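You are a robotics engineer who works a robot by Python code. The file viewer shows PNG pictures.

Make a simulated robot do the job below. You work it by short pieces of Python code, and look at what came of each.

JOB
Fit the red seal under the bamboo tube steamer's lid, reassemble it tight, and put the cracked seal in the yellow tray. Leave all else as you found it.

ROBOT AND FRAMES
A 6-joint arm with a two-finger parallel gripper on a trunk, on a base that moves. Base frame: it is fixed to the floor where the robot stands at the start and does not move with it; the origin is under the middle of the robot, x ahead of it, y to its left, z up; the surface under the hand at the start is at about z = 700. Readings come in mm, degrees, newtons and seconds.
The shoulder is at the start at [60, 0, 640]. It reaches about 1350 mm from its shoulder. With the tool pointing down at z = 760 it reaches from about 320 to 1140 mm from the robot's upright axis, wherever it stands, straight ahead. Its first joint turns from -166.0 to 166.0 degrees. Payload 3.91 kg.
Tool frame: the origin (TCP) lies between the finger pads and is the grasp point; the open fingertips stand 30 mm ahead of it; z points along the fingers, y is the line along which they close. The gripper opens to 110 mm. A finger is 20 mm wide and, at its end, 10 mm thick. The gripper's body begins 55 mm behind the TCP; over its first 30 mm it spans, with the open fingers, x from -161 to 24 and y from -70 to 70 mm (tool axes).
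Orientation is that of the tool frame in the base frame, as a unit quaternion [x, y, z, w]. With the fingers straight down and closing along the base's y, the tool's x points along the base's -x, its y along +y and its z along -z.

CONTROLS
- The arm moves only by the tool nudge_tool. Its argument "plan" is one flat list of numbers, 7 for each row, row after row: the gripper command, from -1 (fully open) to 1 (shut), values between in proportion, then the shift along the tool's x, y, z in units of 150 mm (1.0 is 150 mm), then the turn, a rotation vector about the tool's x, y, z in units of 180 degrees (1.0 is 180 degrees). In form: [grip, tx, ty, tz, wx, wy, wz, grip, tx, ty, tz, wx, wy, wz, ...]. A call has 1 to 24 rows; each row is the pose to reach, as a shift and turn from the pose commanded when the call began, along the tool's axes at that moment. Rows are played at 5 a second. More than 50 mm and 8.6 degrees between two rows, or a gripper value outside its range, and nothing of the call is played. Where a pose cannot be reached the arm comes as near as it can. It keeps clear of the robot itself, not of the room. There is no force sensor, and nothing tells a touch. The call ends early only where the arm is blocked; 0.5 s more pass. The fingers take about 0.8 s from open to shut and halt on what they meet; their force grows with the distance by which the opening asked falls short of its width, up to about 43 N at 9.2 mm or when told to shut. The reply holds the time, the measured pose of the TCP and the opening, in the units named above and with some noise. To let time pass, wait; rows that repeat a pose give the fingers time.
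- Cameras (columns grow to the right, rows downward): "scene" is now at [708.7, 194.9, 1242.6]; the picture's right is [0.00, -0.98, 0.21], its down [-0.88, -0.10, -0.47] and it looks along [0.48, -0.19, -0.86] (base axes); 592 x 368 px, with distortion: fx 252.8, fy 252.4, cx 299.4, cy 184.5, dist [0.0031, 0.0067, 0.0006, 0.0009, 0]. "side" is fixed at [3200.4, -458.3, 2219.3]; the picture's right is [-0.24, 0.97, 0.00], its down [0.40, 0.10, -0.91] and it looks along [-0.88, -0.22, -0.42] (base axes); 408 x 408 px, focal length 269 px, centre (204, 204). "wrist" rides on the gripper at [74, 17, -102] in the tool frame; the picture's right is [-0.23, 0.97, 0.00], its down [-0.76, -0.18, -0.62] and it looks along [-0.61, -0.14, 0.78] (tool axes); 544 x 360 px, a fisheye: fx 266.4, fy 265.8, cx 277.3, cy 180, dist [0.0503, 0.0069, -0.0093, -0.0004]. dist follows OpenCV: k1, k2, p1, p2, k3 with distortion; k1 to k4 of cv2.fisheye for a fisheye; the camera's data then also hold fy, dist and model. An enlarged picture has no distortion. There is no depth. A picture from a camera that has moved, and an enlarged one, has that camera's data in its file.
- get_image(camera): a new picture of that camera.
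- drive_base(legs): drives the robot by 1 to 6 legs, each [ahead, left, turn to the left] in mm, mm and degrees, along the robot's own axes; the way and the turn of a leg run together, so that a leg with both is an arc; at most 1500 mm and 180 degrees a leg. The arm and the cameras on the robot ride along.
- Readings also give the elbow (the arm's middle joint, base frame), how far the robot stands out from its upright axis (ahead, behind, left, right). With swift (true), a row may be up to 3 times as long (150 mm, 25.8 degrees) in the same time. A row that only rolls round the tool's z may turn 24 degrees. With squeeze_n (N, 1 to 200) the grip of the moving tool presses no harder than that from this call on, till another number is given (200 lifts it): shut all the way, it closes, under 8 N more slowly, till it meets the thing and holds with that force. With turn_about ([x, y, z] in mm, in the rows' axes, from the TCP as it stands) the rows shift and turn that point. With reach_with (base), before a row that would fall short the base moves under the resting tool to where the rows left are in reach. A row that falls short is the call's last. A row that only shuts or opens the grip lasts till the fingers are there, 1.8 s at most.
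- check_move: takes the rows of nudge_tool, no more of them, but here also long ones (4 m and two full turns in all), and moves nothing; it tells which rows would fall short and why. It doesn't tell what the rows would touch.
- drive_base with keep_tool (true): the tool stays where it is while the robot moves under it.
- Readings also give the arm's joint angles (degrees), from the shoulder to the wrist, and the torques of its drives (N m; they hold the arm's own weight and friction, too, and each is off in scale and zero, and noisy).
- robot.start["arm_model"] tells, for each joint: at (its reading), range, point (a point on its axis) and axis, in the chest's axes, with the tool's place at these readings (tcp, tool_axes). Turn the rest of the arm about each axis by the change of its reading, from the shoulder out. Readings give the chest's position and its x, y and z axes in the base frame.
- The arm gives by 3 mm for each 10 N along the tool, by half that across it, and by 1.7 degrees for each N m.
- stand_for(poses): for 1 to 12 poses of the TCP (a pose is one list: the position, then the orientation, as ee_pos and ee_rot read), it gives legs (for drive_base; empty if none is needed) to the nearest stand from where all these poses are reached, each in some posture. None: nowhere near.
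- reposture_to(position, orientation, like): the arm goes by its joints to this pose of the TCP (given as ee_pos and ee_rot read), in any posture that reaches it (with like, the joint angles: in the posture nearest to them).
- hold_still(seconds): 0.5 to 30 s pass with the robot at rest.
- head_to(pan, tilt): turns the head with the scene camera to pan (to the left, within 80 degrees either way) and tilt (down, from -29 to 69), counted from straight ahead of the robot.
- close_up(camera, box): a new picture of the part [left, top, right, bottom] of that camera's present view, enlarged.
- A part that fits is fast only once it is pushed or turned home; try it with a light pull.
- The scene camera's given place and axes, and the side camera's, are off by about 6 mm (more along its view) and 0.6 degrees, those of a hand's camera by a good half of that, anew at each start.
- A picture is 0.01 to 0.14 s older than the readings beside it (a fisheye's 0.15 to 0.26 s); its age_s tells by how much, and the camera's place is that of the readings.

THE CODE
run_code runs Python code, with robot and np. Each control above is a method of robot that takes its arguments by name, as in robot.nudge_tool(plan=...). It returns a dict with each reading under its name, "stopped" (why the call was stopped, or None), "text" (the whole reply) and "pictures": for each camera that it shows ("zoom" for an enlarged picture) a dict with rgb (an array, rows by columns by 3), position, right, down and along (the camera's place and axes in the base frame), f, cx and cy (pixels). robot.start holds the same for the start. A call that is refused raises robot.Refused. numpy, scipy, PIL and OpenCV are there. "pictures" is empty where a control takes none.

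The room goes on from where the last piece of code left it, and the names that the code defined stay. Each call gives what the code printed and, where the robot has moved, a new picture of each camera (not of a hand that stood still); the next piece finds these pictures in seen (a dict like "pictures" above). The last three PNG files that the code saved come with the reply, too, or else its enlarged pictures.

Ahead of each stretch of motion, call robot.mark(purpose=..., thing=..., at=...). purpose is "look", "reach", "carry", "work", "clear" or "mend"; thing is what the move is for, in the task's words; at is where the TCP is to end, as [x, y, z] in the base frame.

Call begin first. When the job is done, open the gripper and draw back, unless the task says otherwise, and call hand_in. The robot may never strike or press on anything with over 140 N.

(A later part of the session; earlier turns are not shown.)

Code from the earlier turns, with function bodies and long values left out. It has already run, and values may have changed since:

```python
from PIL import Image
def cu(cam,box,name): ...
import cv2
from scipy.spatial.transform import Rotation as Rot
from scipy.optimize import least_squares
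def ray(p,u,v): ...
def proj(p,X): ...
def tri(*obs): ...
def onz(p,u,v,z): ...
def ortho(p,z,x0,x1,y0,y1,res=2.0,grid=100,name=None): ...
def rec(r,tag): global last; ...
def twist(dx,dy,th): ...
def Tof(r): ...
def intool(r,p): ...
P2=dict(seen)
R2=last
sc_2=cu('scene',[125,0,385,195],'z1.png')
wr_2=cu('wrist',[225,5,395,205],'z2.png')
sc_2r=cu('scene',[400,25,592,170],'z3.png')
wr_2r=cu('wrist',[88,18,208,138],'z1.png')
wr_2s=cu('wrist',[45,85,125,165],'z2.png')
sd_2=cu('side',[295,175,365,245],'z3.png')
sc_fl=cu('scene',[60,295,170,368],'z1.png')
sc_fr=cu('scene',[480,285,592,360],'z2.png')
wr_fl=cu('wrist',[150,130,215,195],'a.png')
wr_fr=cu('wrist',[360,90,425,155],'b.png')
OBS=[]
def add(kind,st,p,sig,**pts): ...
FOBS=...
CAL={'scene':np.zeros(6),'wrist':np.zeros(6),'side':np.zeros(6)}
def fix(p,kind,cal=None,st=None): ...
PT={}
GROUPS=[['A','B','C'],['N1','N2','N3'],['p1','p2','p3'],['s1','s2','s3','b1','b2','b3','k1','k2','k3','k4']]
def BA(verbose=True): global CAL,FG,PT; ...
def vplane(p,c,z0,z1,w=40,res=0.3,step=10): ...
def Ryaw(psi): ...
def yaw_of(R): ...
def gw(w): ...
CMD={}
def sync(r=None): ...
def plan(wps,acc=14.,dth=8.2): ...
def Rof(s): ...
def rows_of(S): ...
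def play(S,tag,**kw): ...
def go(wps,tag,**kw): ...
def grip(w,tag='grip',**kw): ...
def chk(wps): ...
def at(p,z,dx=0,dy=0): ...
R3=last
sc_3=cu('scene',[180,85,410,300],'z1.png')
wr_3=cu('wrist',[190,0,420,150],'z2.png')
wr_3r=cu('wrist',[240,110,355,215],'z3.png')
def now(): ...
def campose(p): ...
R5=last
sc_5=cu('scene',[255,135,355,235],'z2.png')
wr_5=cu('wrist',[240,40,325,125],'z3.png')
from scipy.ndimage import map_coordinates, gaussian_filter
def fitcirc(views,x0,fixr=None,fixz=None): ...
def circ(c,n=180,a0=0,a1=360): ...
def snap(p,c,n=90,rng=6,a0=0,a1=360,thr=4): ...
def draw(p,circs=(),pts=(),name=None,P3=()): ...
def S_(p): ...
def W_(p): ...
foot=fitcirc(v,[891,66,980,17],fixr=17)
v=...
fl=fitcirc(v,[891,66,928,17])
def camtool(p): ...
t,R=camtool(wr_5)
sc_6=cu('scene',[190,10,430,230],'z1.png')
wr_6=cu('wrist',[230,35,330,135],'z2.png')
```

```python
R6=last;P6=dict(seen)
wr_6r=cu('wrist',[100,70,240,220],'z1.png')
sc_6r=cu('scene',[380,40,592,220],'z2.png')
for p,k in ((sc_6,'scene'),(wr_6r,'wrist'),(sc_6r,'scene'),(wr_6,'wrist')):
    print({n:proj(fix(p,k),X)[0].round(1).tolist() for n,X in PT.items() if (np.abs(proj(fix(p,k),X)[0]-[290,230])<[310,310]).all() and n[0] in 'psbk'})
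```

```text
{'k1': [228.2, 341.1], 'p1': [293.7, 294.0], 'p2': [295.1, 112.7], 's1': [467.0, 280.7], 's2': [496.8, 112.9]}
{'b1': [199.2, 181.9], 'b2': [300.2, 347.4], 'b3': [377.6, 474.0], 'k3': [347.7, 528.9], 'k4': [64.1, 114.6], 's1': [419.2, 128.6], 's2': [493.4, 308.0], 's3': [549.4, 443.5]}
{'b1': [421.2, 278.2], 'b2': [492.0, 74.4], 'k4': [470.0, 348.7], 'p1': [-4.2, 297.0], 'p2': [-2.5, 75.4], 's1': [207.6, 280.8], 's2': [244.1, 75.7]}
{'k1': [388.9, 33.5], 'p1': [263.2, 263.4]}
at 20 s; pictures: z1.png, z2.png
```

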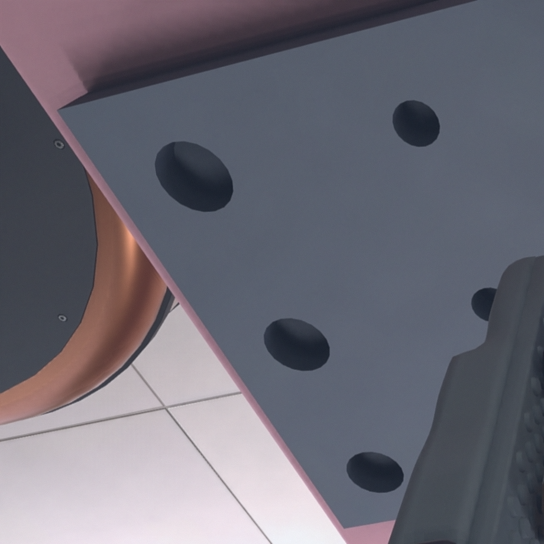

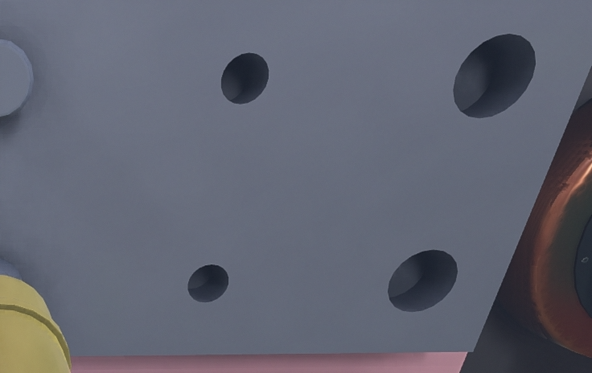

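```python
add('scene',6,sc_6,1,p2=(294,115.5),s1=(467,282.5),s2=(497.5,115))
add('scene',6,sc_6r,1,b1=(422.5,280.5),b2=(494.5,75.5),k4=(473,351))
add('wrist',6,wr_6r,1,b1=(194,176.5),b2=(296.5,344),b3=(375,472),k3=(344,528),k4=(58,109),s1=(416,123))
add('wrist',6,wr_6,2,k1=(388,20))
import inspect
def BA(verbose=True,show=None):
    global CAL,PT,FG,STO
    names=sorted({o[3] for o in OBS})
    names=[n for n in names if sum(o[3]==n for o in OBS)>1]
    sts=sorted({o[1] for o in OBS if o[0]!='side'})
    X0=[PT[n] if n in PT else tri(*[(fix(o[2],o[0]),o[4],o[5]) for o in OBS if o[3]==n])[0] for n in names]
    x0=np.concatenate([CAL['scene'],CAL['wrist'],CAL['side'],[10,55,30],np.zeros(6*len(sts)),np.ravel(X0)])
    byp={}
    for o in OBS:
        if o[3] in names: byp.setdefault(id(o[2]),[]).append(o)
    def unp(x):
        cal={'scene':x[:6],'wrist':x[6:12],'side':x[12:18]};fg=x[18:21]
        S={s:x[21+6*i:27+6*i] for i,s in enumerate(sts)}
        P={n:x[21+6*len(sts)+3*i:24+6*len(sts)+3*i] for i,n in enumerate(names)}
        return cal,fg,S,P
    def res(x,det=False):
        cal,fg,S,P=unp(x);r=[]
        for os_ in byp.values():
            k,st,p=os_[0][:3];q=fix(p,k,cal,None if k=='side' else S[st])
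            E=proj(q,[P[o[3]] for o in os_])-[o[4:6] for o in os_];sg=np.array([o[6] for o in os_])[:,None]
            r+=list((E/sg).ravel())
            if det:
                for o,e in zip(os_,E):
                    if np.abs(e).max()>2*o[6]: print('  ',k,st,o[3],e)
        for k,rr,p,sx,sy,u,v in FOBS:
            t,R=camtool(P2['wrist']);e=(proj(fix(p,k,cal),t+R@(fg*[sx,sy,1]))[0]-[u,v])/5;r+=list(e)
        r+=list(cal['scene']/[6,6,10,.6,.6,.6])+list(cal['wrist']/[3,3,5,.35,.35,.35])+list(cal['side']/[6,6,10,.6,.6,.6])
        r+=list((fg-[10,55,30])/[1,.4,1])
        for s in sts: r+=list(S[s]/([2,2,1,.15,.15,.2] if s in (0,1) else [.8,.8,.8,.08,.08,.08]))
        for g in GROUPS:
            z=np.array([P[n][2] for n in g if n in P])
            if len(z): r+=list((z-z.mean())/.3)
        return np.array(r)
    o=least_squares(res,x0,loss='soft_l1',x_scale='jac',max_nfev=30)
    CAL,FG,STO,PT=unp(o.x)
    if verbose:
        res(o.x,True)
        with np.printoptions(precision=2):
            print(CAL,FG);print(STO)
        for n in (show or names): print(n,PT[n])
BA()
v=[(S_(sc_5),[(229,172),(250,155),(272,144),(301,140),(331,143),(360,153),(383,171)]),(W_(wr_5),[(160,272),(180,243),(205,225),(235,214),(262,211),(290,214),(320,227),(345,250),(362,275)])]
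foot=fitcirc(v,[891,66,980,17],fixr=17)[0];t,R=camtool(wr_5);ft=R.T@(foot[:3]-t);print('foot in tool',ft)
t,R=camtool(wr_6);print('foot',t+R@ft+STO[6][:3],'peg',PT['p1'])
```

```text
scene0 0 B [-3.6 -0.7]
   wrist 2 p2 [-0.4  2.1]
   wrist 2 p3 [-0.5  2.3]
   wrist 2 k1 [ 2.3 -0.6]
   side 2 N1 [ 1.1 -3.7]
   side 2 N2 [-4.8  0.9]
{'scene': array([-6.12,  0.14,  5.1 ,  0.22,  0.57,  1.05]), 'wrist': array([-2.66,  2.71, -4.31, -0.01, -0.17,  0.19]), 'side': array([ 1.47,  0.46,  0.73, -0.2 , -0.22, -0.52])} [ 9.34 54.99 26.34]
{0: array([-0.78,  0.01,  0.3 , -0.02,  0.01, -0.1 ]), 1: array([ 2.69, -0.35,  0.75,  0.01, -0.05,  0.05]), 2: array([-0.11, -0.34, -0.06, -0.04,  0.02, -0.  ]), 3: array([-0.37,  0.29, -0.33, -0.01, -0.02, -0.01]), 6: array([ 0.34,  0.06, -0.21, -0.01, -0.08, -0.01])}
A [ 810.9  105.1 1089.2]
B [ 892.2   65.2 1089.4]
C [ 886.2  155.2 1089.1]
N1 [817.1  15.1 928.5]
N2 [805.9 195.1 928.5]
N3 [967.3 115.2 928.5]
b1 [1051.8 -141.2  719. ]
b2 [1112.8 -176.1  719. ]
b3 [1173.8 -210.6  719. ]
cap [863.5 109.2 935.2]
k1 [1119.9   39.2  719. ]
k2 [1293.5  -60.1  719. ]
k3 [1185.2 -251.   719. ]
k4 [1011.1 -151.9  719.1]
p1 [1131.1   -2.5  733.8]
p2 [1192.3  -37.   733.8]
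p3 [1253.3  -71.5  733.9]
s1 [1091.5  -71.4  719. ]
s2 [1152.4 -106.2  719. ]
s3 [1213.4 -141.   719.1]
foot in tool [ -0.8  -0.4 112.9]
foot [1134.3   -2.6  759.2] peg [1131.1   -2.5  733.8]
at 20 s; pictures: none, as the robot has not moved
```

```python
q=S_(sc_6)
c=[*PT['p2']-STO[6][:3],10.5];pts=snap(q,c,rng=5);print(fitcirc([(q,pts)],c,fixz=c[2]))
cp=[*PT['p1']-STO[6][:3],10.5];cb=[cp[0],cp[1],719.2,10.5];cf=[*(t+R@ft),17]
sc_6z=cu('scene',[270,150,345,215],'a.png')
draw(S_(sc_6z),[cp,cb,cf],name='o1.png');draw(W_(wr_6),[cp,cb,cf],name='o2.png');
```

```text
(array([1192.2,  -36.5,  734. ,   10.6]), 0.31845159969444575)
at 20 s; pictures: a.png, o1.png, o2.png
```

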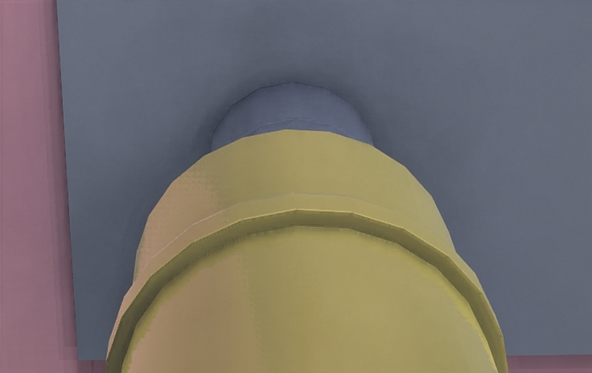

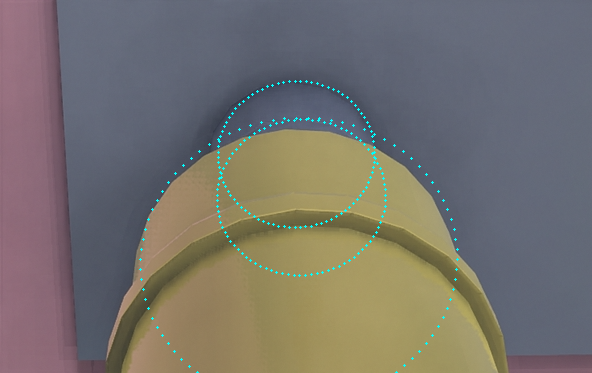

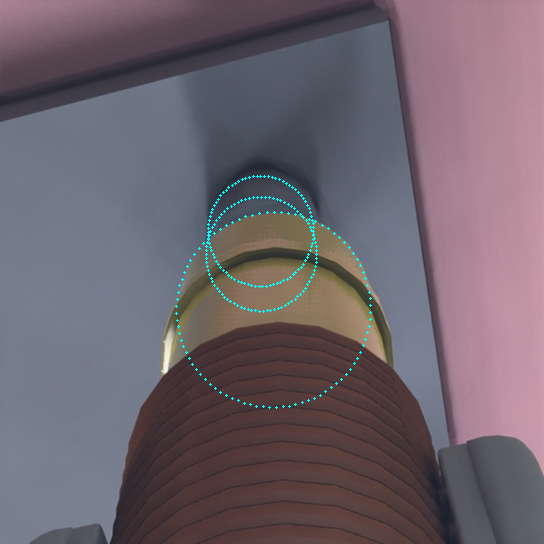

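```python
vf=[(S_(sc_6z),[(148,215),(168,187),(200,158),(240,139),(287,129),(332,132),(376,147),(412,176),(437,208)]),(W_(wr_6),[(188,266),(205,243),(225,226),(248,216),(273,212),(298,215),(322,225),(343,242),(358,260)])]
with np.printoptions(precision=2):
    print(fitcirc(vf,cf),fitcirc(vf,cf,fixr=17))
    vp=[(S_(sc_6z),[(211,145),(216,125),(232,104),(260,88),(292,82),(325,88),(352,104),(368,125),(373,140)]),(W_(wr_6),[(208,210),(216,192),(235,175),(262,167),(288,173),(306,188),(317,208)])]
    print(fitcirc(vp,cb),fitcirc(vp,cb,fixz=719.2))
    print(fitcirc(v,[891,66,980,17]),fitcirc(v,[891,66,980,17],fixr=17))
    for a,b in ((sc_2,wr_2),(sc_3,wr_3),(sc_5,wr_5),(sc_6,wr_6)):
        t_,R_=camtool(b);print(R_.T@(a['position']-t_),100*R_.T@a['along'],100*R_.T@a['right'])
```

```text
(array([1133.7 ,   -2.1 ,  760.72,   16.77]), 0.13854326673138026) (array([1133.74,   -2.1 ,  761.56,   17.  ]), 0.14909606524288754)
(array([1130.39,   -1.61,  719.58,   11.29]), 0.08679755622360358) (array([1130.37,   -1.62,  719.2 ,   11.23]), 0.0869937840511465)
(array([891.22,  65.81, 981.56,  17.13]), 0.15507696287208356) (array([891.21,  65.85, 981.1 ,  17.  ]), 0.15185952352446755)
[-70.28   0.54 -32.63] [39.24  0.02 91.98] [  -0.02 -100.      0.04]
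[-70.51  -0.54 -31.87] [39.24 -0.   91.98] [   0.14 -100.     -0.07]
[-71.98  -0.42 -33.45] [39.22  0.01 91.98] [   0.01 -100.      0.01]
[-70.48   0.22 -32.21] [39.31  0.   91.94] [   0.1  -100.     -0.04]
at 20 s; pictures: none, as the robot has not moved
```

```python
def orth(M):
    U,_,Vt=np.linalg.svd(M);return U@Vt
def Mof(p): return orth(np.stack([p['right'],p['down'],p['along']],1))
sts={2:(R2,sc_2,wr_2),3:(R3,sc_3,wr_3),5:(R5,sc_5,wr_5),6:(R6,sc_6,wr_6)}
EXT={}
for k,i in (('scene',1),('wrist',2)):
    ps=[];Ms=[]
    for s_ in sts.values():
        t_,R_=Tof(s_[0]);ps.append(R_.T@(s_[i]['position']-t_));Ms.append(R_.T@Mof(s_[i]))
    EXT[k]=(np.mean(ps,0),orth(np.mean(Ms,0)))
EXT['wrist']=(np.array([72.9,17.,-102.6]),EXT['wrist'][1]);print(EXT)
def station(r,sc,wr):
    t0,R0=Tof(r);Rs=[R0,Mof(sc)@EXT['scene'][1].T,Mof(wr)@EXT['wrist'][1].T];R=orth(np.mean(Rs,0))
    ts=[t0,sc['position']-R@EXT['scene'][0],wr['position']-R@EXT['wrist'][0]]
    return np.mean(ts,0),R
ST={k:station(*s_) for k,s_ in sts.items()}
def attach(p,kind,T):
    p['position']=T[0]+T[1]@EXT[kind][0];p['right'],p['down'],p['along']=(T[1]@EXT[kind][1]).T;p['T']=T;p['kind']=kind
for k,L in {2:[(sc_2,sc_2r,sc_fl,sc_fr),(wr_2,wr_2r,wr_2s,wr_fl,wr_fr)],3:[(sc_3,),(wr_3,wr_3r)],5:[(sc_5,),(wr_5,)],6:[(sc_6,sc_6r,sc_6z),(wr_6,wr_6r)]}.items():
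    for p in L[0]: attach(p,'scene',ST[k])
    for p in L[1]: attach(p,'wrist',ST[k])
def camtool(p): return p.get('T',ST[2])
_here={}
def here():
    if _here.get('t')!=last['t']:
        sc=robot.get_image(camera='scene')['pictures']['scene'];wr=robot.get_image(camera='wrist')['pictures']['wrist']
        T=station(last,sc,wr);attach(sc,'scene',T);attach(wr,'wrist',T);_here.update(t=last['t'],T=T,scene=sc,wrist=wr)
    return _here['T']
def cu(cam,box,name=None):
    p=robot.close_up(camera=cam,box=[float(b) for b in box])['pictures']['zoom'];p['kind']=cam
    if cam!='side': attach(p,cam,here())
    if name: Image.fromarray(p['rgb']).save(name)
    return p
def F(p): return fix(p,p['kind'])
BA()
vf=[(F(sc_6z),vf[0][1]),(F(wr_6),vf[1][1])];vp=[(F(sc_6z),vp[0][1]),(F(wr_6),vp[1][1])];v=[(F(sc_5),v[0][1]),(F(wr_5),v[1][1])]
with np.printoptions(precision=2):
    a=fitcirc(vf,cf,fixr=17)[0];b=fitcirc(vp,cb,fixz=PT['s1'][2])[0];c=fitcirc(v,[891,66,980,17],fixr=17)[0]
    print(a,b,ST[6][1].T@(a[:3]-ST[6][0]),ST[5][1].T@(c[:3]-ST[5][0]),ST[6][0]-CMD['p'])
```

```text
{'scene': (array([-70.7,  -0.2, -32.5]), array([[-0. ,  0.9,  0.4],
       [-1. ,  0. , -0. ],
       [-0. , -0.4,  0.9]])), 'wrist': (array([  72.9,   17. , -102.6]), array([[-0.2, -0.8, -0.6],
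       [ 1. , -0.2, -0.1],
       [ 0. , -0.6,  0.8]]))}
   scene0 0 B [-3.3 -0.8]
   wrist 2 p2 [-0.5  2.1]
   wrist 2 p3 [-0.6  2.2]
   wrist 2 k1 [ 2.1 -0.6]
   side 2 N1 [ 1.2 -3.9]
   side 2 N2 [-4.8  0.8]
{'scene': array([-6.93,  0.34,  5.88,  0.22,  0.56,  0.98]), 'wrist': array([-2.34,  2.5 , -4.38,  0.01, -0.14,  0.16]), 'side': array([ 1.38,  0.58, -0.66, -0.22, -0.23, -0.55])} [ 9.36 54.97 27.11]
{0: array([-1.22, -0.44,  0.41, -0.01,  0.02, -0.1 ]), 1: array([ 2.63, -0.42,  0.59,  0.01, -0.05,  0.05]), 2: array([ 0.3 ,  0.1 ,  0.04, -0.04, -0.01, -0.03]), 3: array([-0.83,  0.04, -0.36,  0.01, -0.04,  0.05]), 6: array([ 0.21, -0.02, -0.28, -0.01, -0.08,  0.  ])}
A [ 810.4  105.4 1088.7]
B [ 891.7   65.7 1088.9]
C [ 885.5  155.4 1088.6]
N1 [816.7  15.5 928. ]
N2 [805.4 195.5 928.1]
N3 [966.8 115.7 928.1]
b1 [1051.5 -140.8  718. ]
b2 [1112.6 -175.7  718.1]
b3 [1173.7 -210.2  718.1]
cap [863.  109.5 934.6]
k1 [1119.7   39.8  718.1]
k2 [1293.4  -59.4  718. ]
k3 [1185.1 -250.6  718.1]
k4 [1010.8 -151.6  718.1]
p1 [1130.8   -1.9  732.9]
p2 [1192.1  -36.4  732.9]
p3 [1253.1  -70.9  733. ]
s1 [1091.2  -70.9  718.1]
s2 [1152.2 -105.8  718.1]
s3 [1213.3 -140.5  718.1]
[1133.64   -1.43  761.     17.  ] [1130.23   -0.92  718.06   11.15] [ -0.24   0.36 111.34] [ -0.18   0.24 111.4 ] [ 1.6  -0.4   0.33]
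at 20 s; pictures: none, as the robot has not moved
```

```python
def rep():
    T=here()
    with np.printoptions(precision=2): print('station',T[0],'-cmd',T[0]-CMD['p'],'rot',Rot.from_matrix(T[1]@CMD['R'].T).as_rotvec(degrees=True))
    return T
xy=CMD['p'][:2]+[-2.8,0.4]
go([dict(p=at(xy,851),v=12,r=3),dict(p=at(xy,838),v=6)],'onp1');rep();
```

```text
onp1 n=4 t=21.5 pos=[1130.6   -0.5  839.9] err=[1.93 0.86 1.9 ] rerr=[ 0.33 -0.09  0.08] yaw=-29.4 w=39.0 J=[4.4, 2.6, 0.0, 111.6, 0.1, 65.3, 85.3] tq=[1.52, -25.47, 0.24, -18.9, -0.06, -0.2, -0.19] stop=None
station [1129.63   -0.02  839.17] -cmd [0.96 1.34 1.17] rot [ 0.27 -0.09  0.12]
at 21 s; pictures: scene, wrist, side
```

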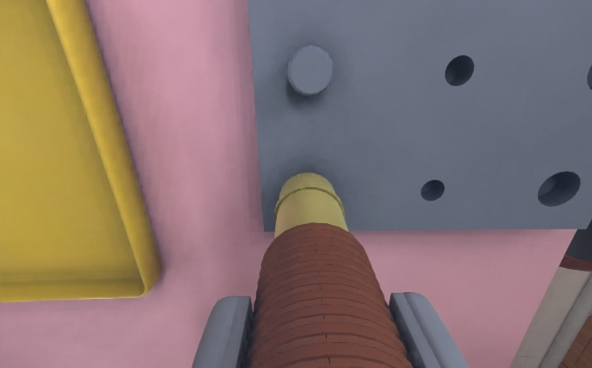

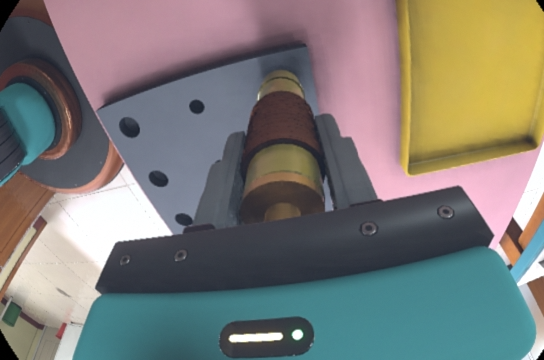

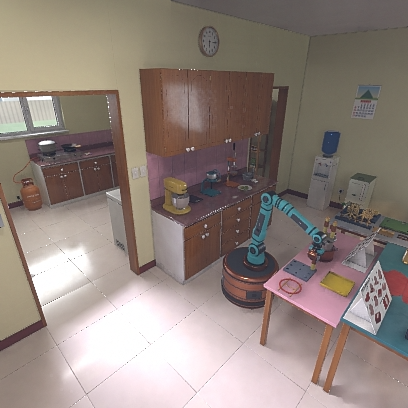

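```python
go([dict(p=at(xy,827),v=6)],'downp1');rep();
PLACE={'B':CMD['p'].copy()}
```

```text
downp1 n=2 t=22.2 pos=[1130.4   -0.8  830.6] err=[1.73 0.56 3.6 ] rerr=[ 0.33 -0.09  0.08] yaw=-29.4 w=39.0 J=[4.5, 2.9, 0.0, 112.3, 0.1, 64.3, 85.3] tq=[1.8, -22.75, 0.13, -15.56, 0.0, -0.13, -0.17] stop=None
station [1129.78   -0.73  830.43] -cmd [1.1  0.63 3.43] rot [ 0.31 -0.1   0.1 ]
at 22 s; pictures: scene, wrist, side
```

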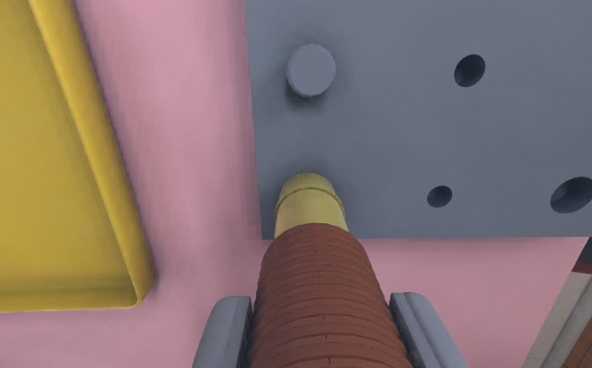

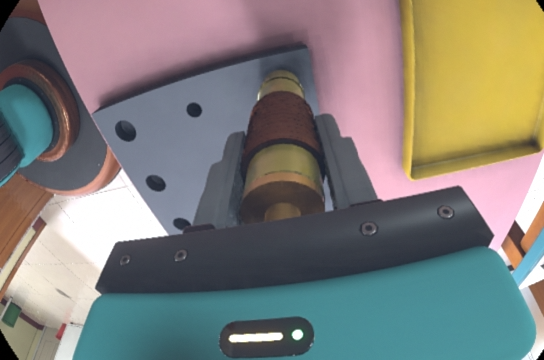

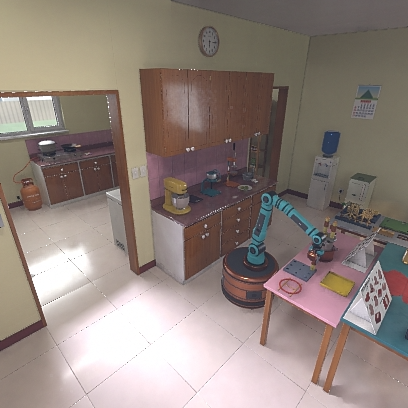

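```python
def mark(pu,th,p): robot.mark(purpose=pu,thing=th,at=[float(x) for x in p])
def toward(a,b,d):
    e=np.array(b[:2])-np.array(a[:2]);return np.array(a[:2])+e/np.linalg.norm(e)*d
mark('clear','bamboo tube',at(xy,925))
grip(68,'open')
mark('reach','bamboo tube',at(PT['C'],1043))
go([dict(p=at(xy,950),r=35),dict(p=at(toward(PT['C'],xy,90),1145),r=60),dict(p=at(PT['C'],1145),r=25),dict(p=at(PT['C'],1043),v=26)],'atC');rep();
```

```text
open n=1 t=22.7 pos=[1129.4    0.2  829.2] err=[0.73 1.56 2.2 ] rerr=[0.25 0.05 0.08] yaw=-29.4 w=67.8 J=[4.4, 3.0, 0.0, 112.5, 0.1, 64.2, 85.3] tq=[2.0, -26.27, 0.51, -17.84, 0.0, -0.2, -0.21] stop=None
atC n=17 t=27.1 pos=[ 885.1  156.4 1042.6] err=[-0.41  0.96 -0.4 ] rerr=[ 0.22 -0.06  0.08] yaw=-29.4 w=67.8 J=[-22.0, 5.6, 0.0, 86.6, -0.1, 87.4, 111.7] tq=[2.18, -29.68, 0.41, -19.06, -0.01, -0.17, -0.19] stop=None
station [ 884.76  156.42 1042.37] -cmd [-0.75  0.98 -0.63] rot [ 0.24 -0.08  0.1 ]
at 27 s; pictures: scene, wrist, side
```

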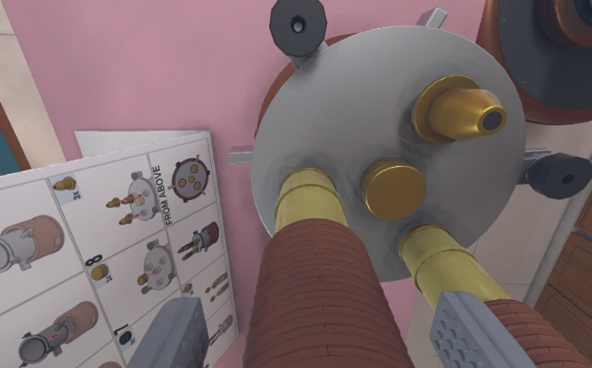

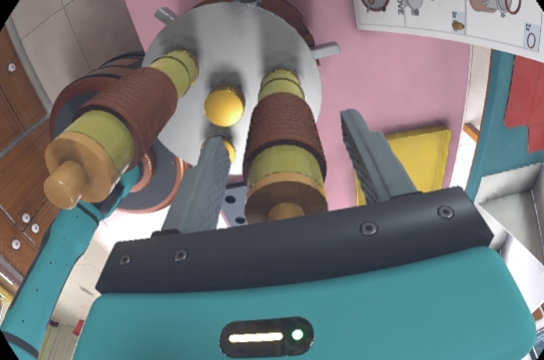

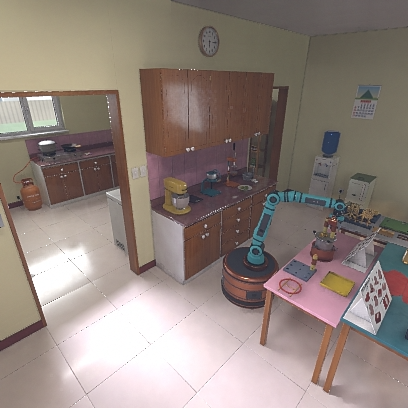

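```python
sc_7=cu('scene',[255,0,592,230]);ST[7]=here()
CMDC=CMD['p'].copy()
mark('work','bamboo tube',CMDC+[0,0,60])
grip(0,'closeC')
off1=PLACE['B'][:2]-PT['p1'][:2];print(off1)
xy=PT['p2'][:2]+off1
mark('carry','bamboo tube',at(xy,830))
go([dict(p=CMDC+[0,0,30],v=14),dict(p=CMDC+[0,0,72],r=25,v=25),dict(p=at(xy,1075),r=90),dict(p=at(xy,868))],'hoverp2');rep()
FOOTBOX={'scene':[270,150,345,215],'wrist':[250,50,315,115]}
def footfit(x0=(-0.2,0.3,111.4),name='o'):
    T=here();a=cu('scene',FOOTBOX['scene']);b=cu('wrist',FOOTBOX['wrist']);c=np.array([*(T[0]+T[1]@np.array(x0)),17]);y=CMD['yaw']
    for rng in (16,5):
        vs=[(F(a),snap(F(a),c,30,rng,y-60,y+60)),(F(b),snap(F(b),c,30,rng,y+120,y+240))]
        c,e=fitcirc(vs,c,fixr=17)
    with np.printoptions(precision=2): print('foot',c,e,'in tool',T[1].T@(c[:3]-T[0]))
    return c,a,b
c,a,b=footfit()
cb=[*PT['p2'][:2],718.1,11.1]
draw(F(a),[c,cb],name='o1.png');draw(F(b),[c,cb],name='o2.png');
```

```text
closeC n=1 t=28.2 pos=[ 885.1  156.4 1043.7] err=[-0.41  0.96  0.7 ] rerr=[0.   0.   0.08] yaw=-29.4 w=39.1 J=[-21.9, 5.6, 0.0, 86.5, -0.1, 87.6, 111.7] tq=[1.58, -27.99, 0.18, -18.87, -0.07, -0.02, -0.23] stop=None
[-2.1  0.6]
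hoverp2 n=18 t=32.9 pos=[1191.   -35.4  869. ] err=[1.07 0.41 1.  ] rerr=[0.   0.   0.08] yaw=-29.4 w=39.1 J=[11.1, 2.7, 0.0, 108.2, 0.0, 68.7, 78.7] tq=[0.87, -26.71, 0.61, -19.12, -0.02, -0.23, -0.22] stop=None
station [1191.41  -34.69  868.69] -cmd [1.48 1.12 0.69] rot [ 0.06 -0.02  0.1 ]
foot [1191.95  -34.58  756.17   17.  ] 0.06169629847798948 in tool [ -0.44   0.24 112.52]
at 33 s; pictures: scene, wrist, side, o1.png, o2.png
```

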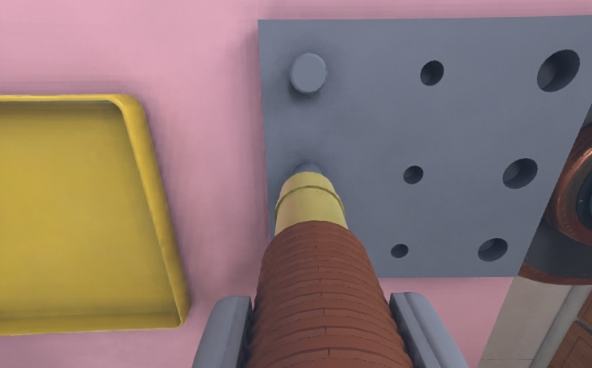

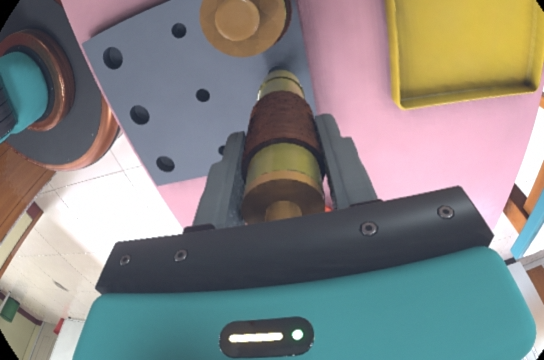

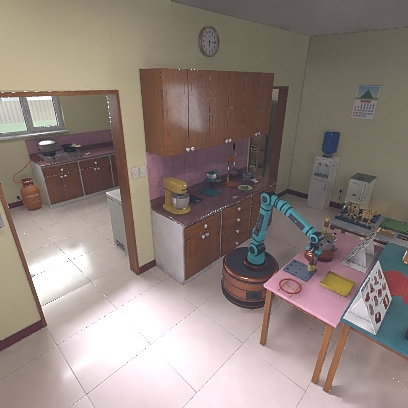

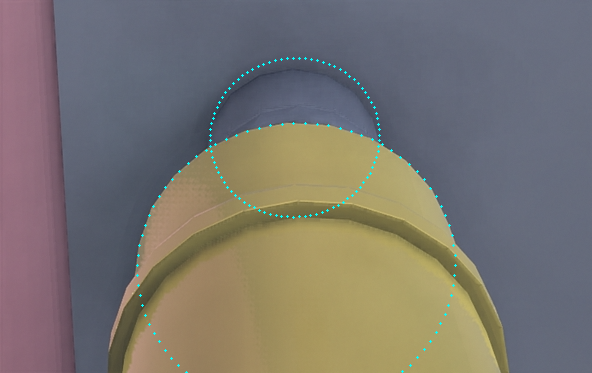

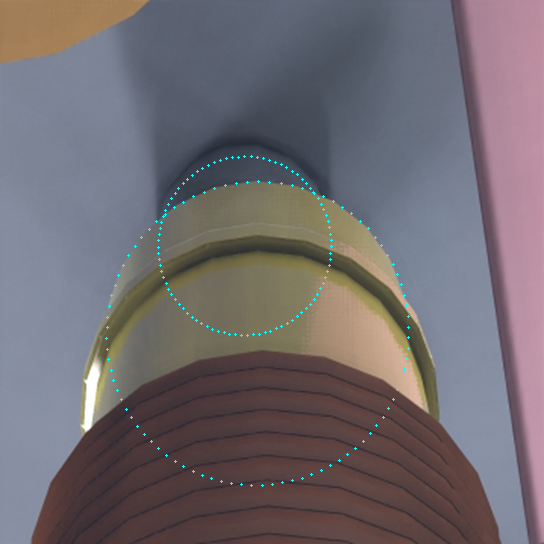

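```python
xy=CMD['p'][:2]+[-1.0,-1.2]
go([dict(p=at(xy,850),v=12,r=3),dict(p=at(xy,828.5),v=7)],'downp2');rep()
PLACE['C']=CMD['p'].copy()
```

```text
downp2 n=5 t=34.3 pos=[1190.1  -36.3  832. ] err=[1.17 0.71 3.5 ] rerr=[0.   0.   0.08] yaw=-29.4 w=39.1 J=[11.0, 3.7, 0.0, 111.2, 0.0, 64.8, 78.8] tq=[1.06, -22.85, 0.31, -15.31, 0.14, -0.18, -0.22] stop=None
station [1190.09  -35.58  831.42] -cmd [1.16 1.43 2.92] rot [ 0.04 -0.08  0.11]
at 34 s; pictures: scene, wrist, side
```

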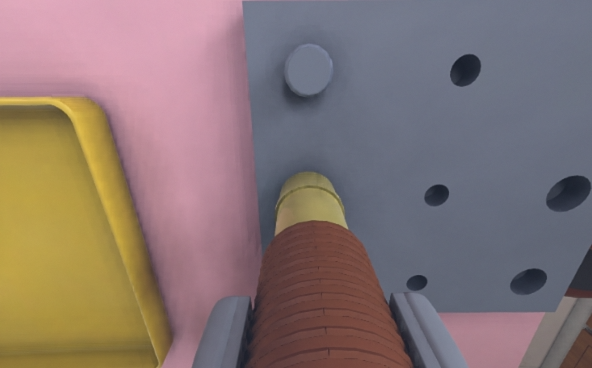

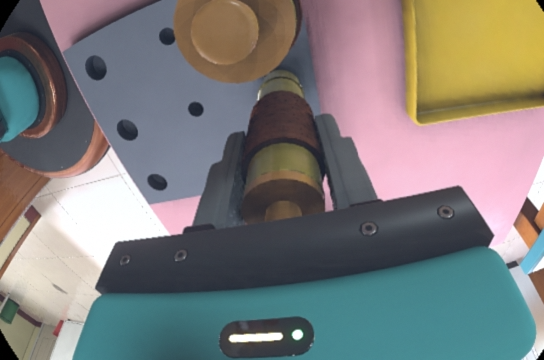

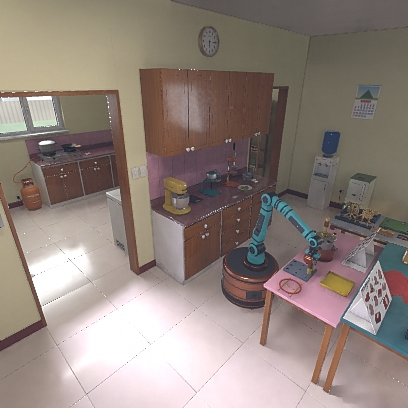

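```python
mark('clear','bamboo tube',at(xy,950))
grip(68,'open')
mark('reach','bamboo tube',at(PT['A'],1043))
A=PT['A'][:2]+[0.6,0]
go([dict(p=at(xy,955),r=35),dict(p=at(toward(A,xy,130),1145),r=80),dict(p=at(A,1145),r=25),dict(p=at(A,1043),v=26)],'atA');rep();
```

```text
open n=1 t=34.8 pos=[1189.6  -36.2  829.7] err=[0.67 0.81 1.2 ] rerr=[0.   0.   0.08] yaw=-29.4 w=68.2 J=[11.0, 3.8, 0.0, 111.5, 0.0, 64.5, 78.8] tq=[1.56, -26.93, 0.37, -18.22, 0.02, -0.24, -0.2] stop=None
atA n=20 t=40.1 pos=[ 810.6  106.  1044.8] err=[-0.44  0.58  1.8 ] rerr=[ 0.11 -0.03  0.08] yaw=-29.4 w=68.2 J=[-28.3, 0.2, 0.0, 92.6, -0.1, 86.9, 118.2] tq=[1.81, -24.7, 0.44, -18.85, -0.04, -0.17, -0.26] stop=None
station [ 810.45  106.12 1044.48] -cmd [-0.59  0.71  1.48] rot [ 0.16 -0.08  0.06]
at 40 s; pictures: scene, wrist, side
```

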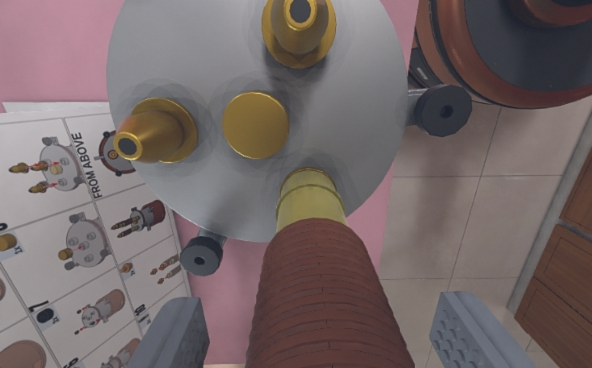

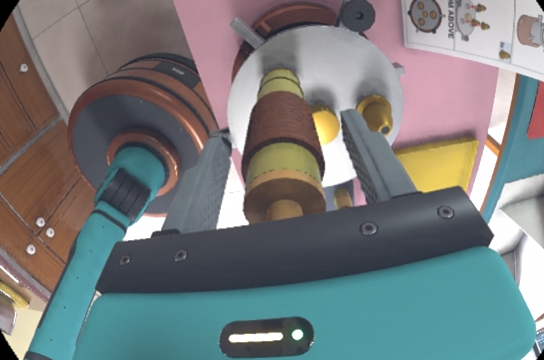

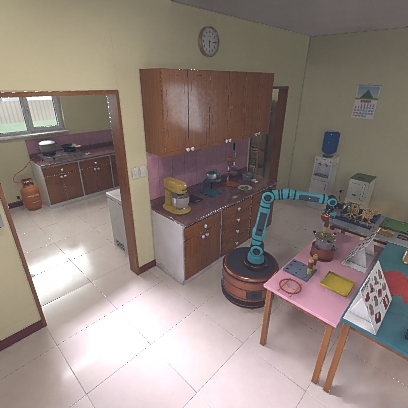

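```python
sc_8=cu('scene',[100,0,480,280]);wr_8=cu('wrist',[215,0,415,180]);ST[8]=here()
CMDA=CMD['p'].copy()
mark('work','bamboo tube',CMDA+[0,0,60])
grip(0,'closeA')
xy=PT['p3'][:2]+PLACE['C'][:2]-PT['p2'][:2]
mark('carry','bamboo tube',at(xy,830))
go([dict(p=CMDA+[0,0,30],v=14),dict(p=CMDA+[0,0,72],r=25,v=25),dict(p=at(xy,1070),r=70),dict(p=at(xy,868))],'hoverp3');rep()
c,a,b=footfit()
cb=[*PT['p3'][:2],718.1,11.1]
draw(F(a),[c,cb],name='o1.png');draw(F(b),[c,cb],name='o2.png');print(cb)
```

```text
closeA n=1 t=41.3 pos=[ 811.   105.9 1044.9] err=[-0.04  0.48  1.9 ] rerr=[-0.03 -0.11  0.08] yaw=-29.4 w=38.9 J=[-28.3, 0.2, 0.0, 92.5, -0.1, 87.0, 118.2] tq=[1.29, -23.94, 0.31, -18.57, -0.16, -0.07, -0.18] stop=None
hoverp3 n=21 t=46.8 pos=[1251.5  -69.8  869.2] err=[1.54 1.73 1.2 ] rerr=[0.   0.   0.08] yaw=-29.4 w=38.9 J=[17.4, 4.2, 0.0, 106.6, 0.0, 68.9, 72.5] tq=[1.14, -27.62, 0.38, -18.84, 0.02, -0.24, -0.19] stop=None
station [1251.5   -69.61  868.66] -cmd [1.54 1.92 0.66] rot [ 0.03 -0.05  0.08]
foot [1251.5   -69.75  754.66   17.  ] 0.0643639624119179 in tool [  0.01  -0.22 113.99]
[np.float64(1253.0950506327433), np.float64(-70.8996548727517), 718.1, 11.1]
at 47 s; pictures: scene, wrist, side, o1.png, o2.png
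```

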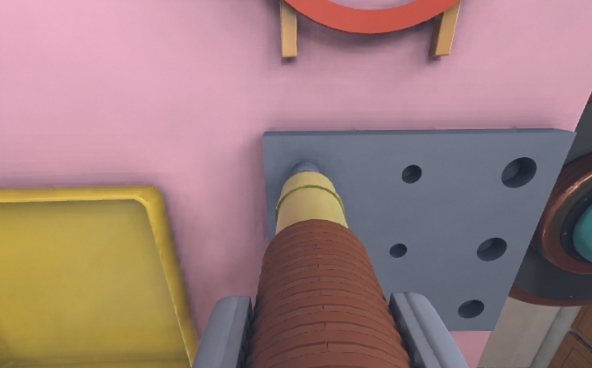

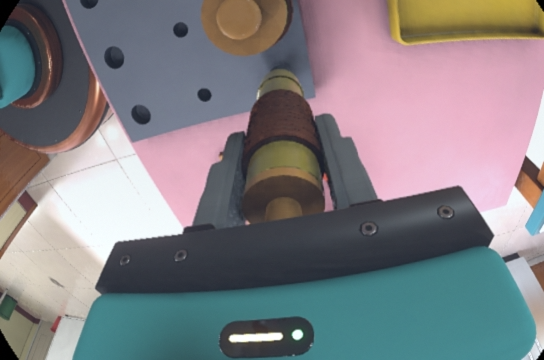

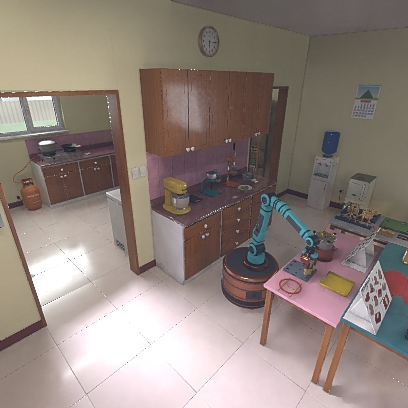

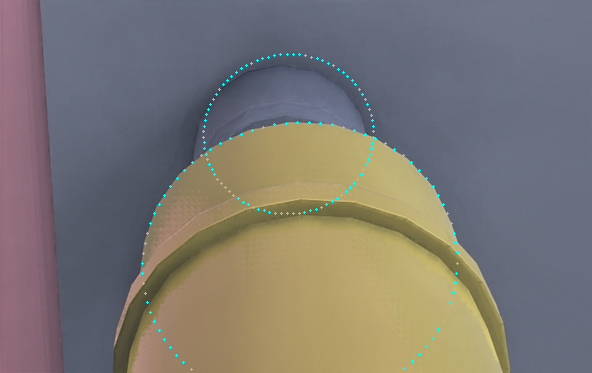

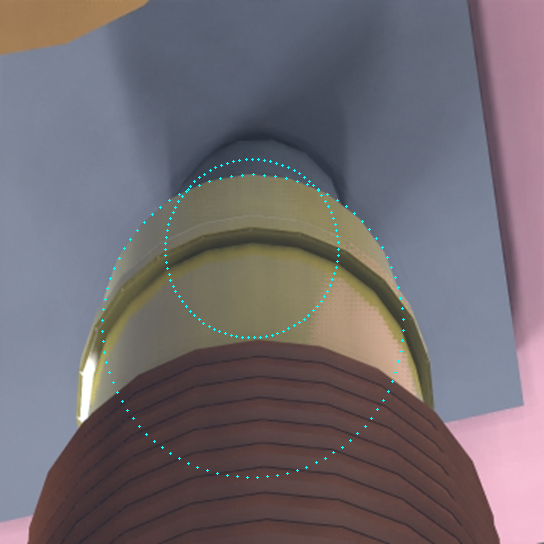

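```python
xy=CMD['p'][:2]+[0.35,0.7]
go([dict(p=at(xy,851),v=12,r=3),dict(p=at(xy,830),v=7)],'downp3');rep()
PLACE['A']=CMD['p'].copy()
sc_7['kind']='scene'
Image.fromarray(sc_7['rgb']).save('z1.png');Image.fromarray(sc_8['rgb']).save('z2.png');Image.fromarray(wr_8['rgb']).save('z3.png')
```

```text
downp3 n=5 t=48.4 pos=[1250.5  -70.3  833.1] err=[0.19 0.53 3.1 ] rerr=[ 0.22 -0.06  0.08] yaw=-29.4 w=38.9 J=[17.4, 5.2, 0.0, 109.3, 0.2, 65.1, 72.4] tq=[0.55, -24.58, 0.53, -14.99, 0.01, -0.07, -0.14] stop=None
station [1250.33  -69.87  833.17] -cmd [0.02 0.96 3.17] rot [ 0.3  -0.05  0.04]
at 48 s; pictures: scene, wrist, side, z1.png, z2.png, z3.png
```

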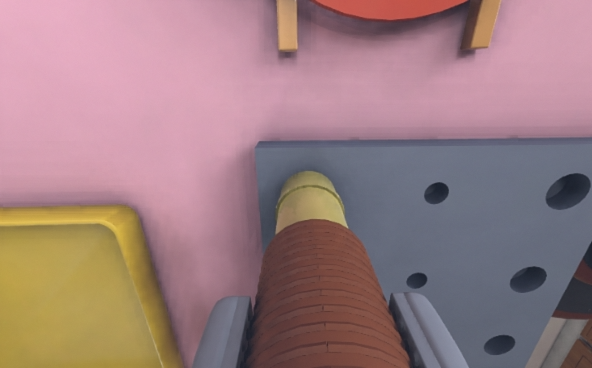

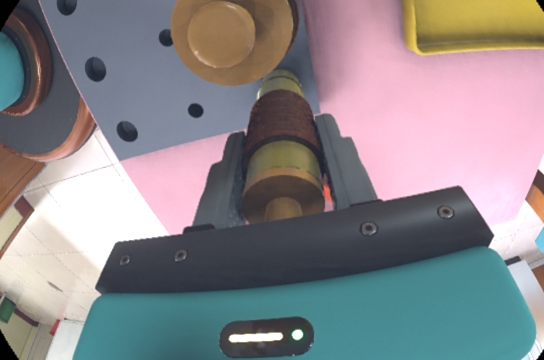

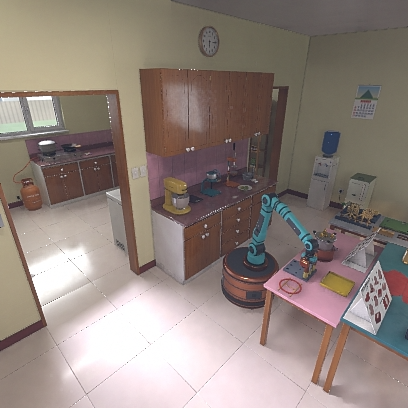

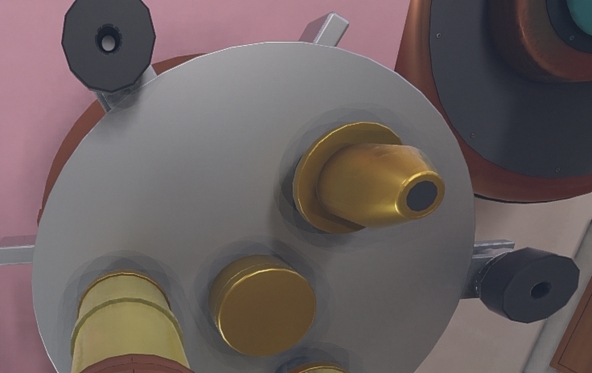

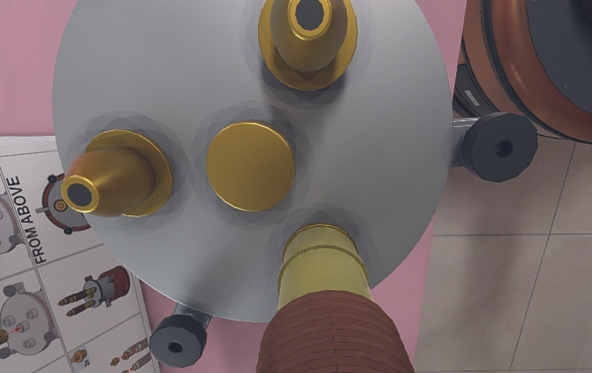

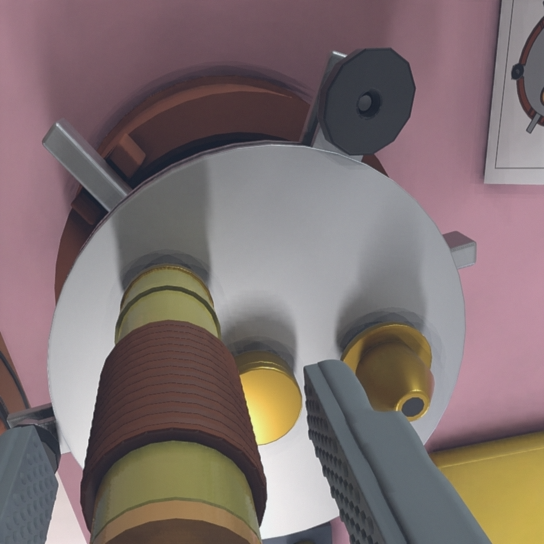

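```python
add('scene',7,sc_7,1.2,N3=(108,38),N1=(541.5,289.5),nB=(422,196),cap=(266,312))
add('scene',8,sc_8,1.2,N1=(504,148.5),N2=(175.5,348),nB=(310,13),nC=(78.5,194),cap=(250.5,167))
add('wrist',8,wr_8,1.2,N2=(371,102),nC=(413,406.5))
GROUPS.append(['nB','nC'])
BA(show=['N1','N2','N3','nB','nC','cap','A','B','C','p1','s1'])
with np.printoptions(precision=2):
    c=[863,109.5,912,87]
    for rng in (14,5):
        vs=[(fix(p,p['kind'],None,STO[s_]),None) for p,s_ in ((sc_7,7),(sc_8,8),(wr_8,8),(sc_2,2),(wr_3,3))]
        vs=[(q,snap(q,c,120,rng)) for q,_ in vs];c,e=fitcirc(vs,c);print('lid',c,e)
    LID=c
    for n,ps in (('N3',[(sc_7,7),(sc_2,2),(wr_3,3)]),('N2',[(wr_8,8),(sc_8,8),(sc_2,2)]),('N1',[(sc_7,7),(sc_8,8),(wr_2,2)]),('cap',[(sc_7,7),(sc_8,8),(sc_2,2),(wr_3,3)])):
        c=[*PT[n],15 if n!='cap' else 18]
        for rng in (6,3):
            vs=[fix(p,p['kind'],None,STO[s_]) for p,s_ in ps];vs=[(q,snap(q,c,60,rng)) for q in vs];c,e=fitcirc(vs,c)
        print(n,c,e)
draw(fix(sc_7,'scene',None,STO[7]),[LID,[*PT['N1'],15],[*PT['N1'][:2],916,15],[*PT['cap'],18],[*PT['cap'][:2],922,18]],name='o1.png');
sd_9=cu('side',[305,225,345,255],'z1.png')
```

```text
scene0 0 B [-3.3 -0.8]
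   wrist 2 p2 [-0.5  2.1]
   wrist 2 p3 [-0.6  2.2]
   wrist 2 k1 [ 2.1 -0.6]
   side 2 N1 [ 1.3 -4.1]
   side 2 N2 [-4.4  0.5]
{'scene': array([-6.94,  0.45,  5.87,  0.24,  0.57,  0.97]), 'wrist': array([-2.37,  2.53, -4.28, -0.  , -0.14,  0.16]), 'side': array([ 1.72,  0.46,  0.17, -0.23, -0.23, -0.56])} [ 9.34 54.93 27.03]
{0: array([-1.11, -0.27,  0.72, -0.01,  0.03, -0.1 ]), 1: array([ 2.69, -0.44,  0.8 ,  0.02, -0.06,  0.06]), 2: array([ 0.51,  0.17,  0.15, -0.05, -0.01, -0.03]), 3: array([-0.65,  0.11, -0.19,  0.03, -0.04,  0.05]), 6: array([ 0.34,  0.06, -0.14, -0.  , -0.08,  0.01]), 7: array([-0.28, -0.34, -0.11,  0.  ,  0.  ,  0.  ]), 8: array([-0.07,  0.06, -0.61, -0.03, -0.01, -0.  ])}
N1 [817.   15.6 928.6]
N2 [805.4 195.9 928.6]
N3 [967.2 115.8 928.6]
nB [891.7  65.8 962.2]
nC [886.2 155.8 962.2]
cap [863.4 109.3 933.8]
A [ 810.7  105.4 1088.9]
B [ 891.9   65.8 1089.1]
C [ 885.7  155.4 1088.9]
p1 [1131.    -1.8  733.3]
s1 [1091.4  -70.8  718.4]
lid [862.86 109.26 913.31  89.12] 2.747886354280364
lid [862.9  109.23 913.46  89.12] 0.7412911649661315
N3 [967.11 115.72 927.75  13.8 ] 0.45939452579761403
N2 [805.15 195.37 929.12  13.69] 0.5284194216840873
N1 [817.47  16.27 928.99  13.71] 0.37125220362622696
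cap [862.71 109.08 933.61  17.89] 0.31723038416566535
at 48 s; pictures: o1.png, z1.png
```

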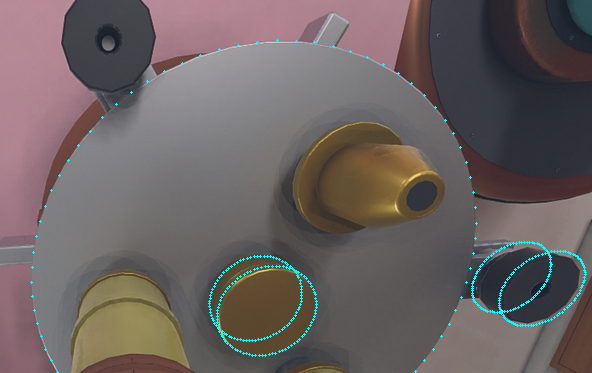

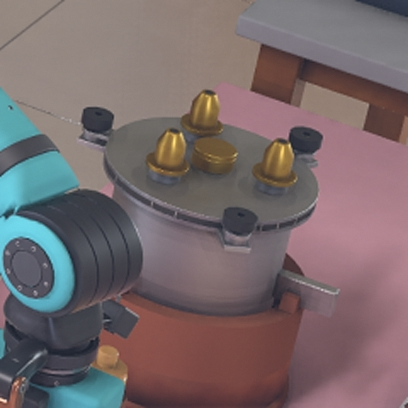

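```python
def toolpt(p,T,u,v,axis,val):
    o,d=ray(p,u,v);o=T[1].T@(o-T[0]);d=T[1].T@d;return o+d*(val-o[axis])/d[axis]
q=fix(sd_2,'side')
big=cv2.resize(sd_2['rgb'][100:250,120:280],None,fx=5,fy=5,interpolation=cv2.INTER_CUBIC)
for y,col in ((-43,(0,255,255)),):
  for z in range(-100,41,20):
    uv=(proj(q,[ST[2][0]+ST[2][1]@np.array([x,y,z]) for x in (-140,20)])-[120,100]+.5)*5
    cv2.line(big,tuple(uv[0].astype(int)),tuple(uv[1].astype(int)),col,1);cv2.putText(big,str(z),tuple(uv[0].astype(int)-[25,0]),0,0.45,(255,255,255),1)
  for x in range(-140,21,20):
    uv=(proj(q,[ST[2][0]+ST[2][1]@np.array([x,y,z]) for z in (-100,40)])-[120,100]+.5)*5
    cv2.line(big,tuple(uv[0].astype(int)),tuple(uv[1].astype(int)),col,1);cv2.putText(big,str(x),tuple(uv[1].astype(int)),0,0.45,(255,255,255),1)
for sy in(-1,1):
    uv=(proj(q,ST[2][0]+ST[2][1]@np.array([0,sy*58,27]))[0]-[120,100]+.5)*5;cv2.drawMarker(big,tuple(uv.astype(int)),(255,0,0),0,15,2)
uv=(proj(q,F(sc_2)['position'])[0]-[120,100]+.5)*5;cv2.drawMarker(big,tuple(uv.astype(int)),(0,255,0),0,15,2)
Image.fromarray(big).save('o1.png')
sd_9=cu('side',[278,235,328,285],'z1.png')
```

```text
at 48 s; pictures: o1.png, z1.png
```

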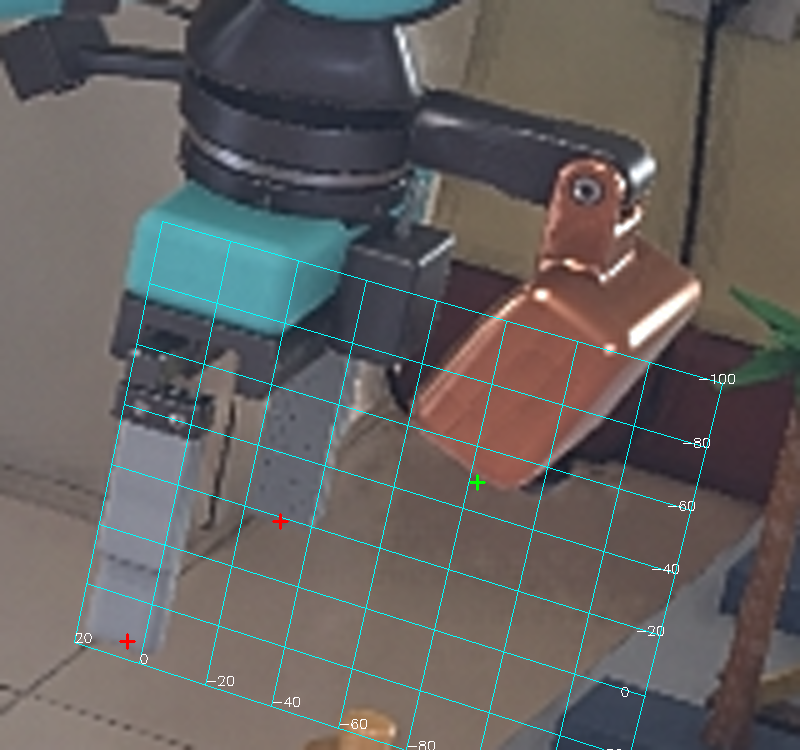

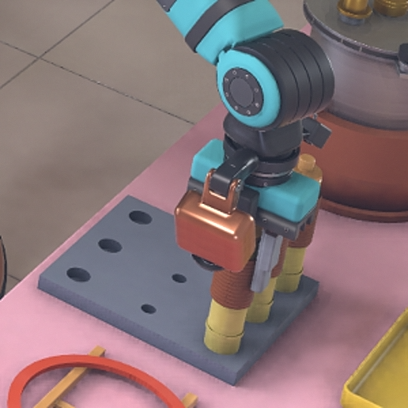

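```python
def flats(q,c,rng=4,n=144):
    pts=snap(q,c,n,rng);P=np.array([onz(q,u,v,c[2]) for u,v in pts])-c[:3]
    a=np.arctan2(P[:,1],P[:,0]);r=np.hypot(P[:,0],P[:,1])
    M=np.stack([np.ones_like(a),np.cos(a),np.sin(a),np.cos(2*a),np.sin(2*a),np.cos(12*a),np.sin(12*a)],1)
    x=least_squares(lambda x:M@x-r,np.linalg.lstsq(M,r,rcond=None)[0],loss='cauchy',f_scale=.1).x
    return round(float((np.degrees(np.arctan2(x[6],x[5]))/12+15)%30),1),round(float(np.hypot(x[5],x[6])),2),round(float(x[0]),2)
for n,ps in (('N3',[(sc_7,7),(sc_2,2),(sc_3,3)]),('N2',[(wr_8,8),(sc_8,8),(sc_2,2)]),('N1',[(sc_7,7),(sc_8,8),(wr_2,2)])):
    print(n,[flats(fix(p,p['kind'],None,STO[s_]),np.array([*PT[n],13.8])) for p,s_ in ps])
for n in ('N3','N1','N2'):
    chk([dict(p=at(PT[n],1000),yaw=-75),dict(p=at(PT[n],946)),dict(yaw=240)])
```

```text
N3 [(18.4, 0.19, 13.7), (18.2, 0.17, 13.52), (18.4, 0.16, 14.46)]
N2 [(18.3, 0.19, 13.49), (19.4, 0.17, 13.43), (19.7, 0.17, 13.63)]
N1 [(17.8, 0.17, 13.44), (17.6, 0.2, 13.62), (19.0, 0.15, 13.76)]
every row is in reach
every row is in reach
every row is in reach
at 48 s; pictures: scene, wrist, side
```

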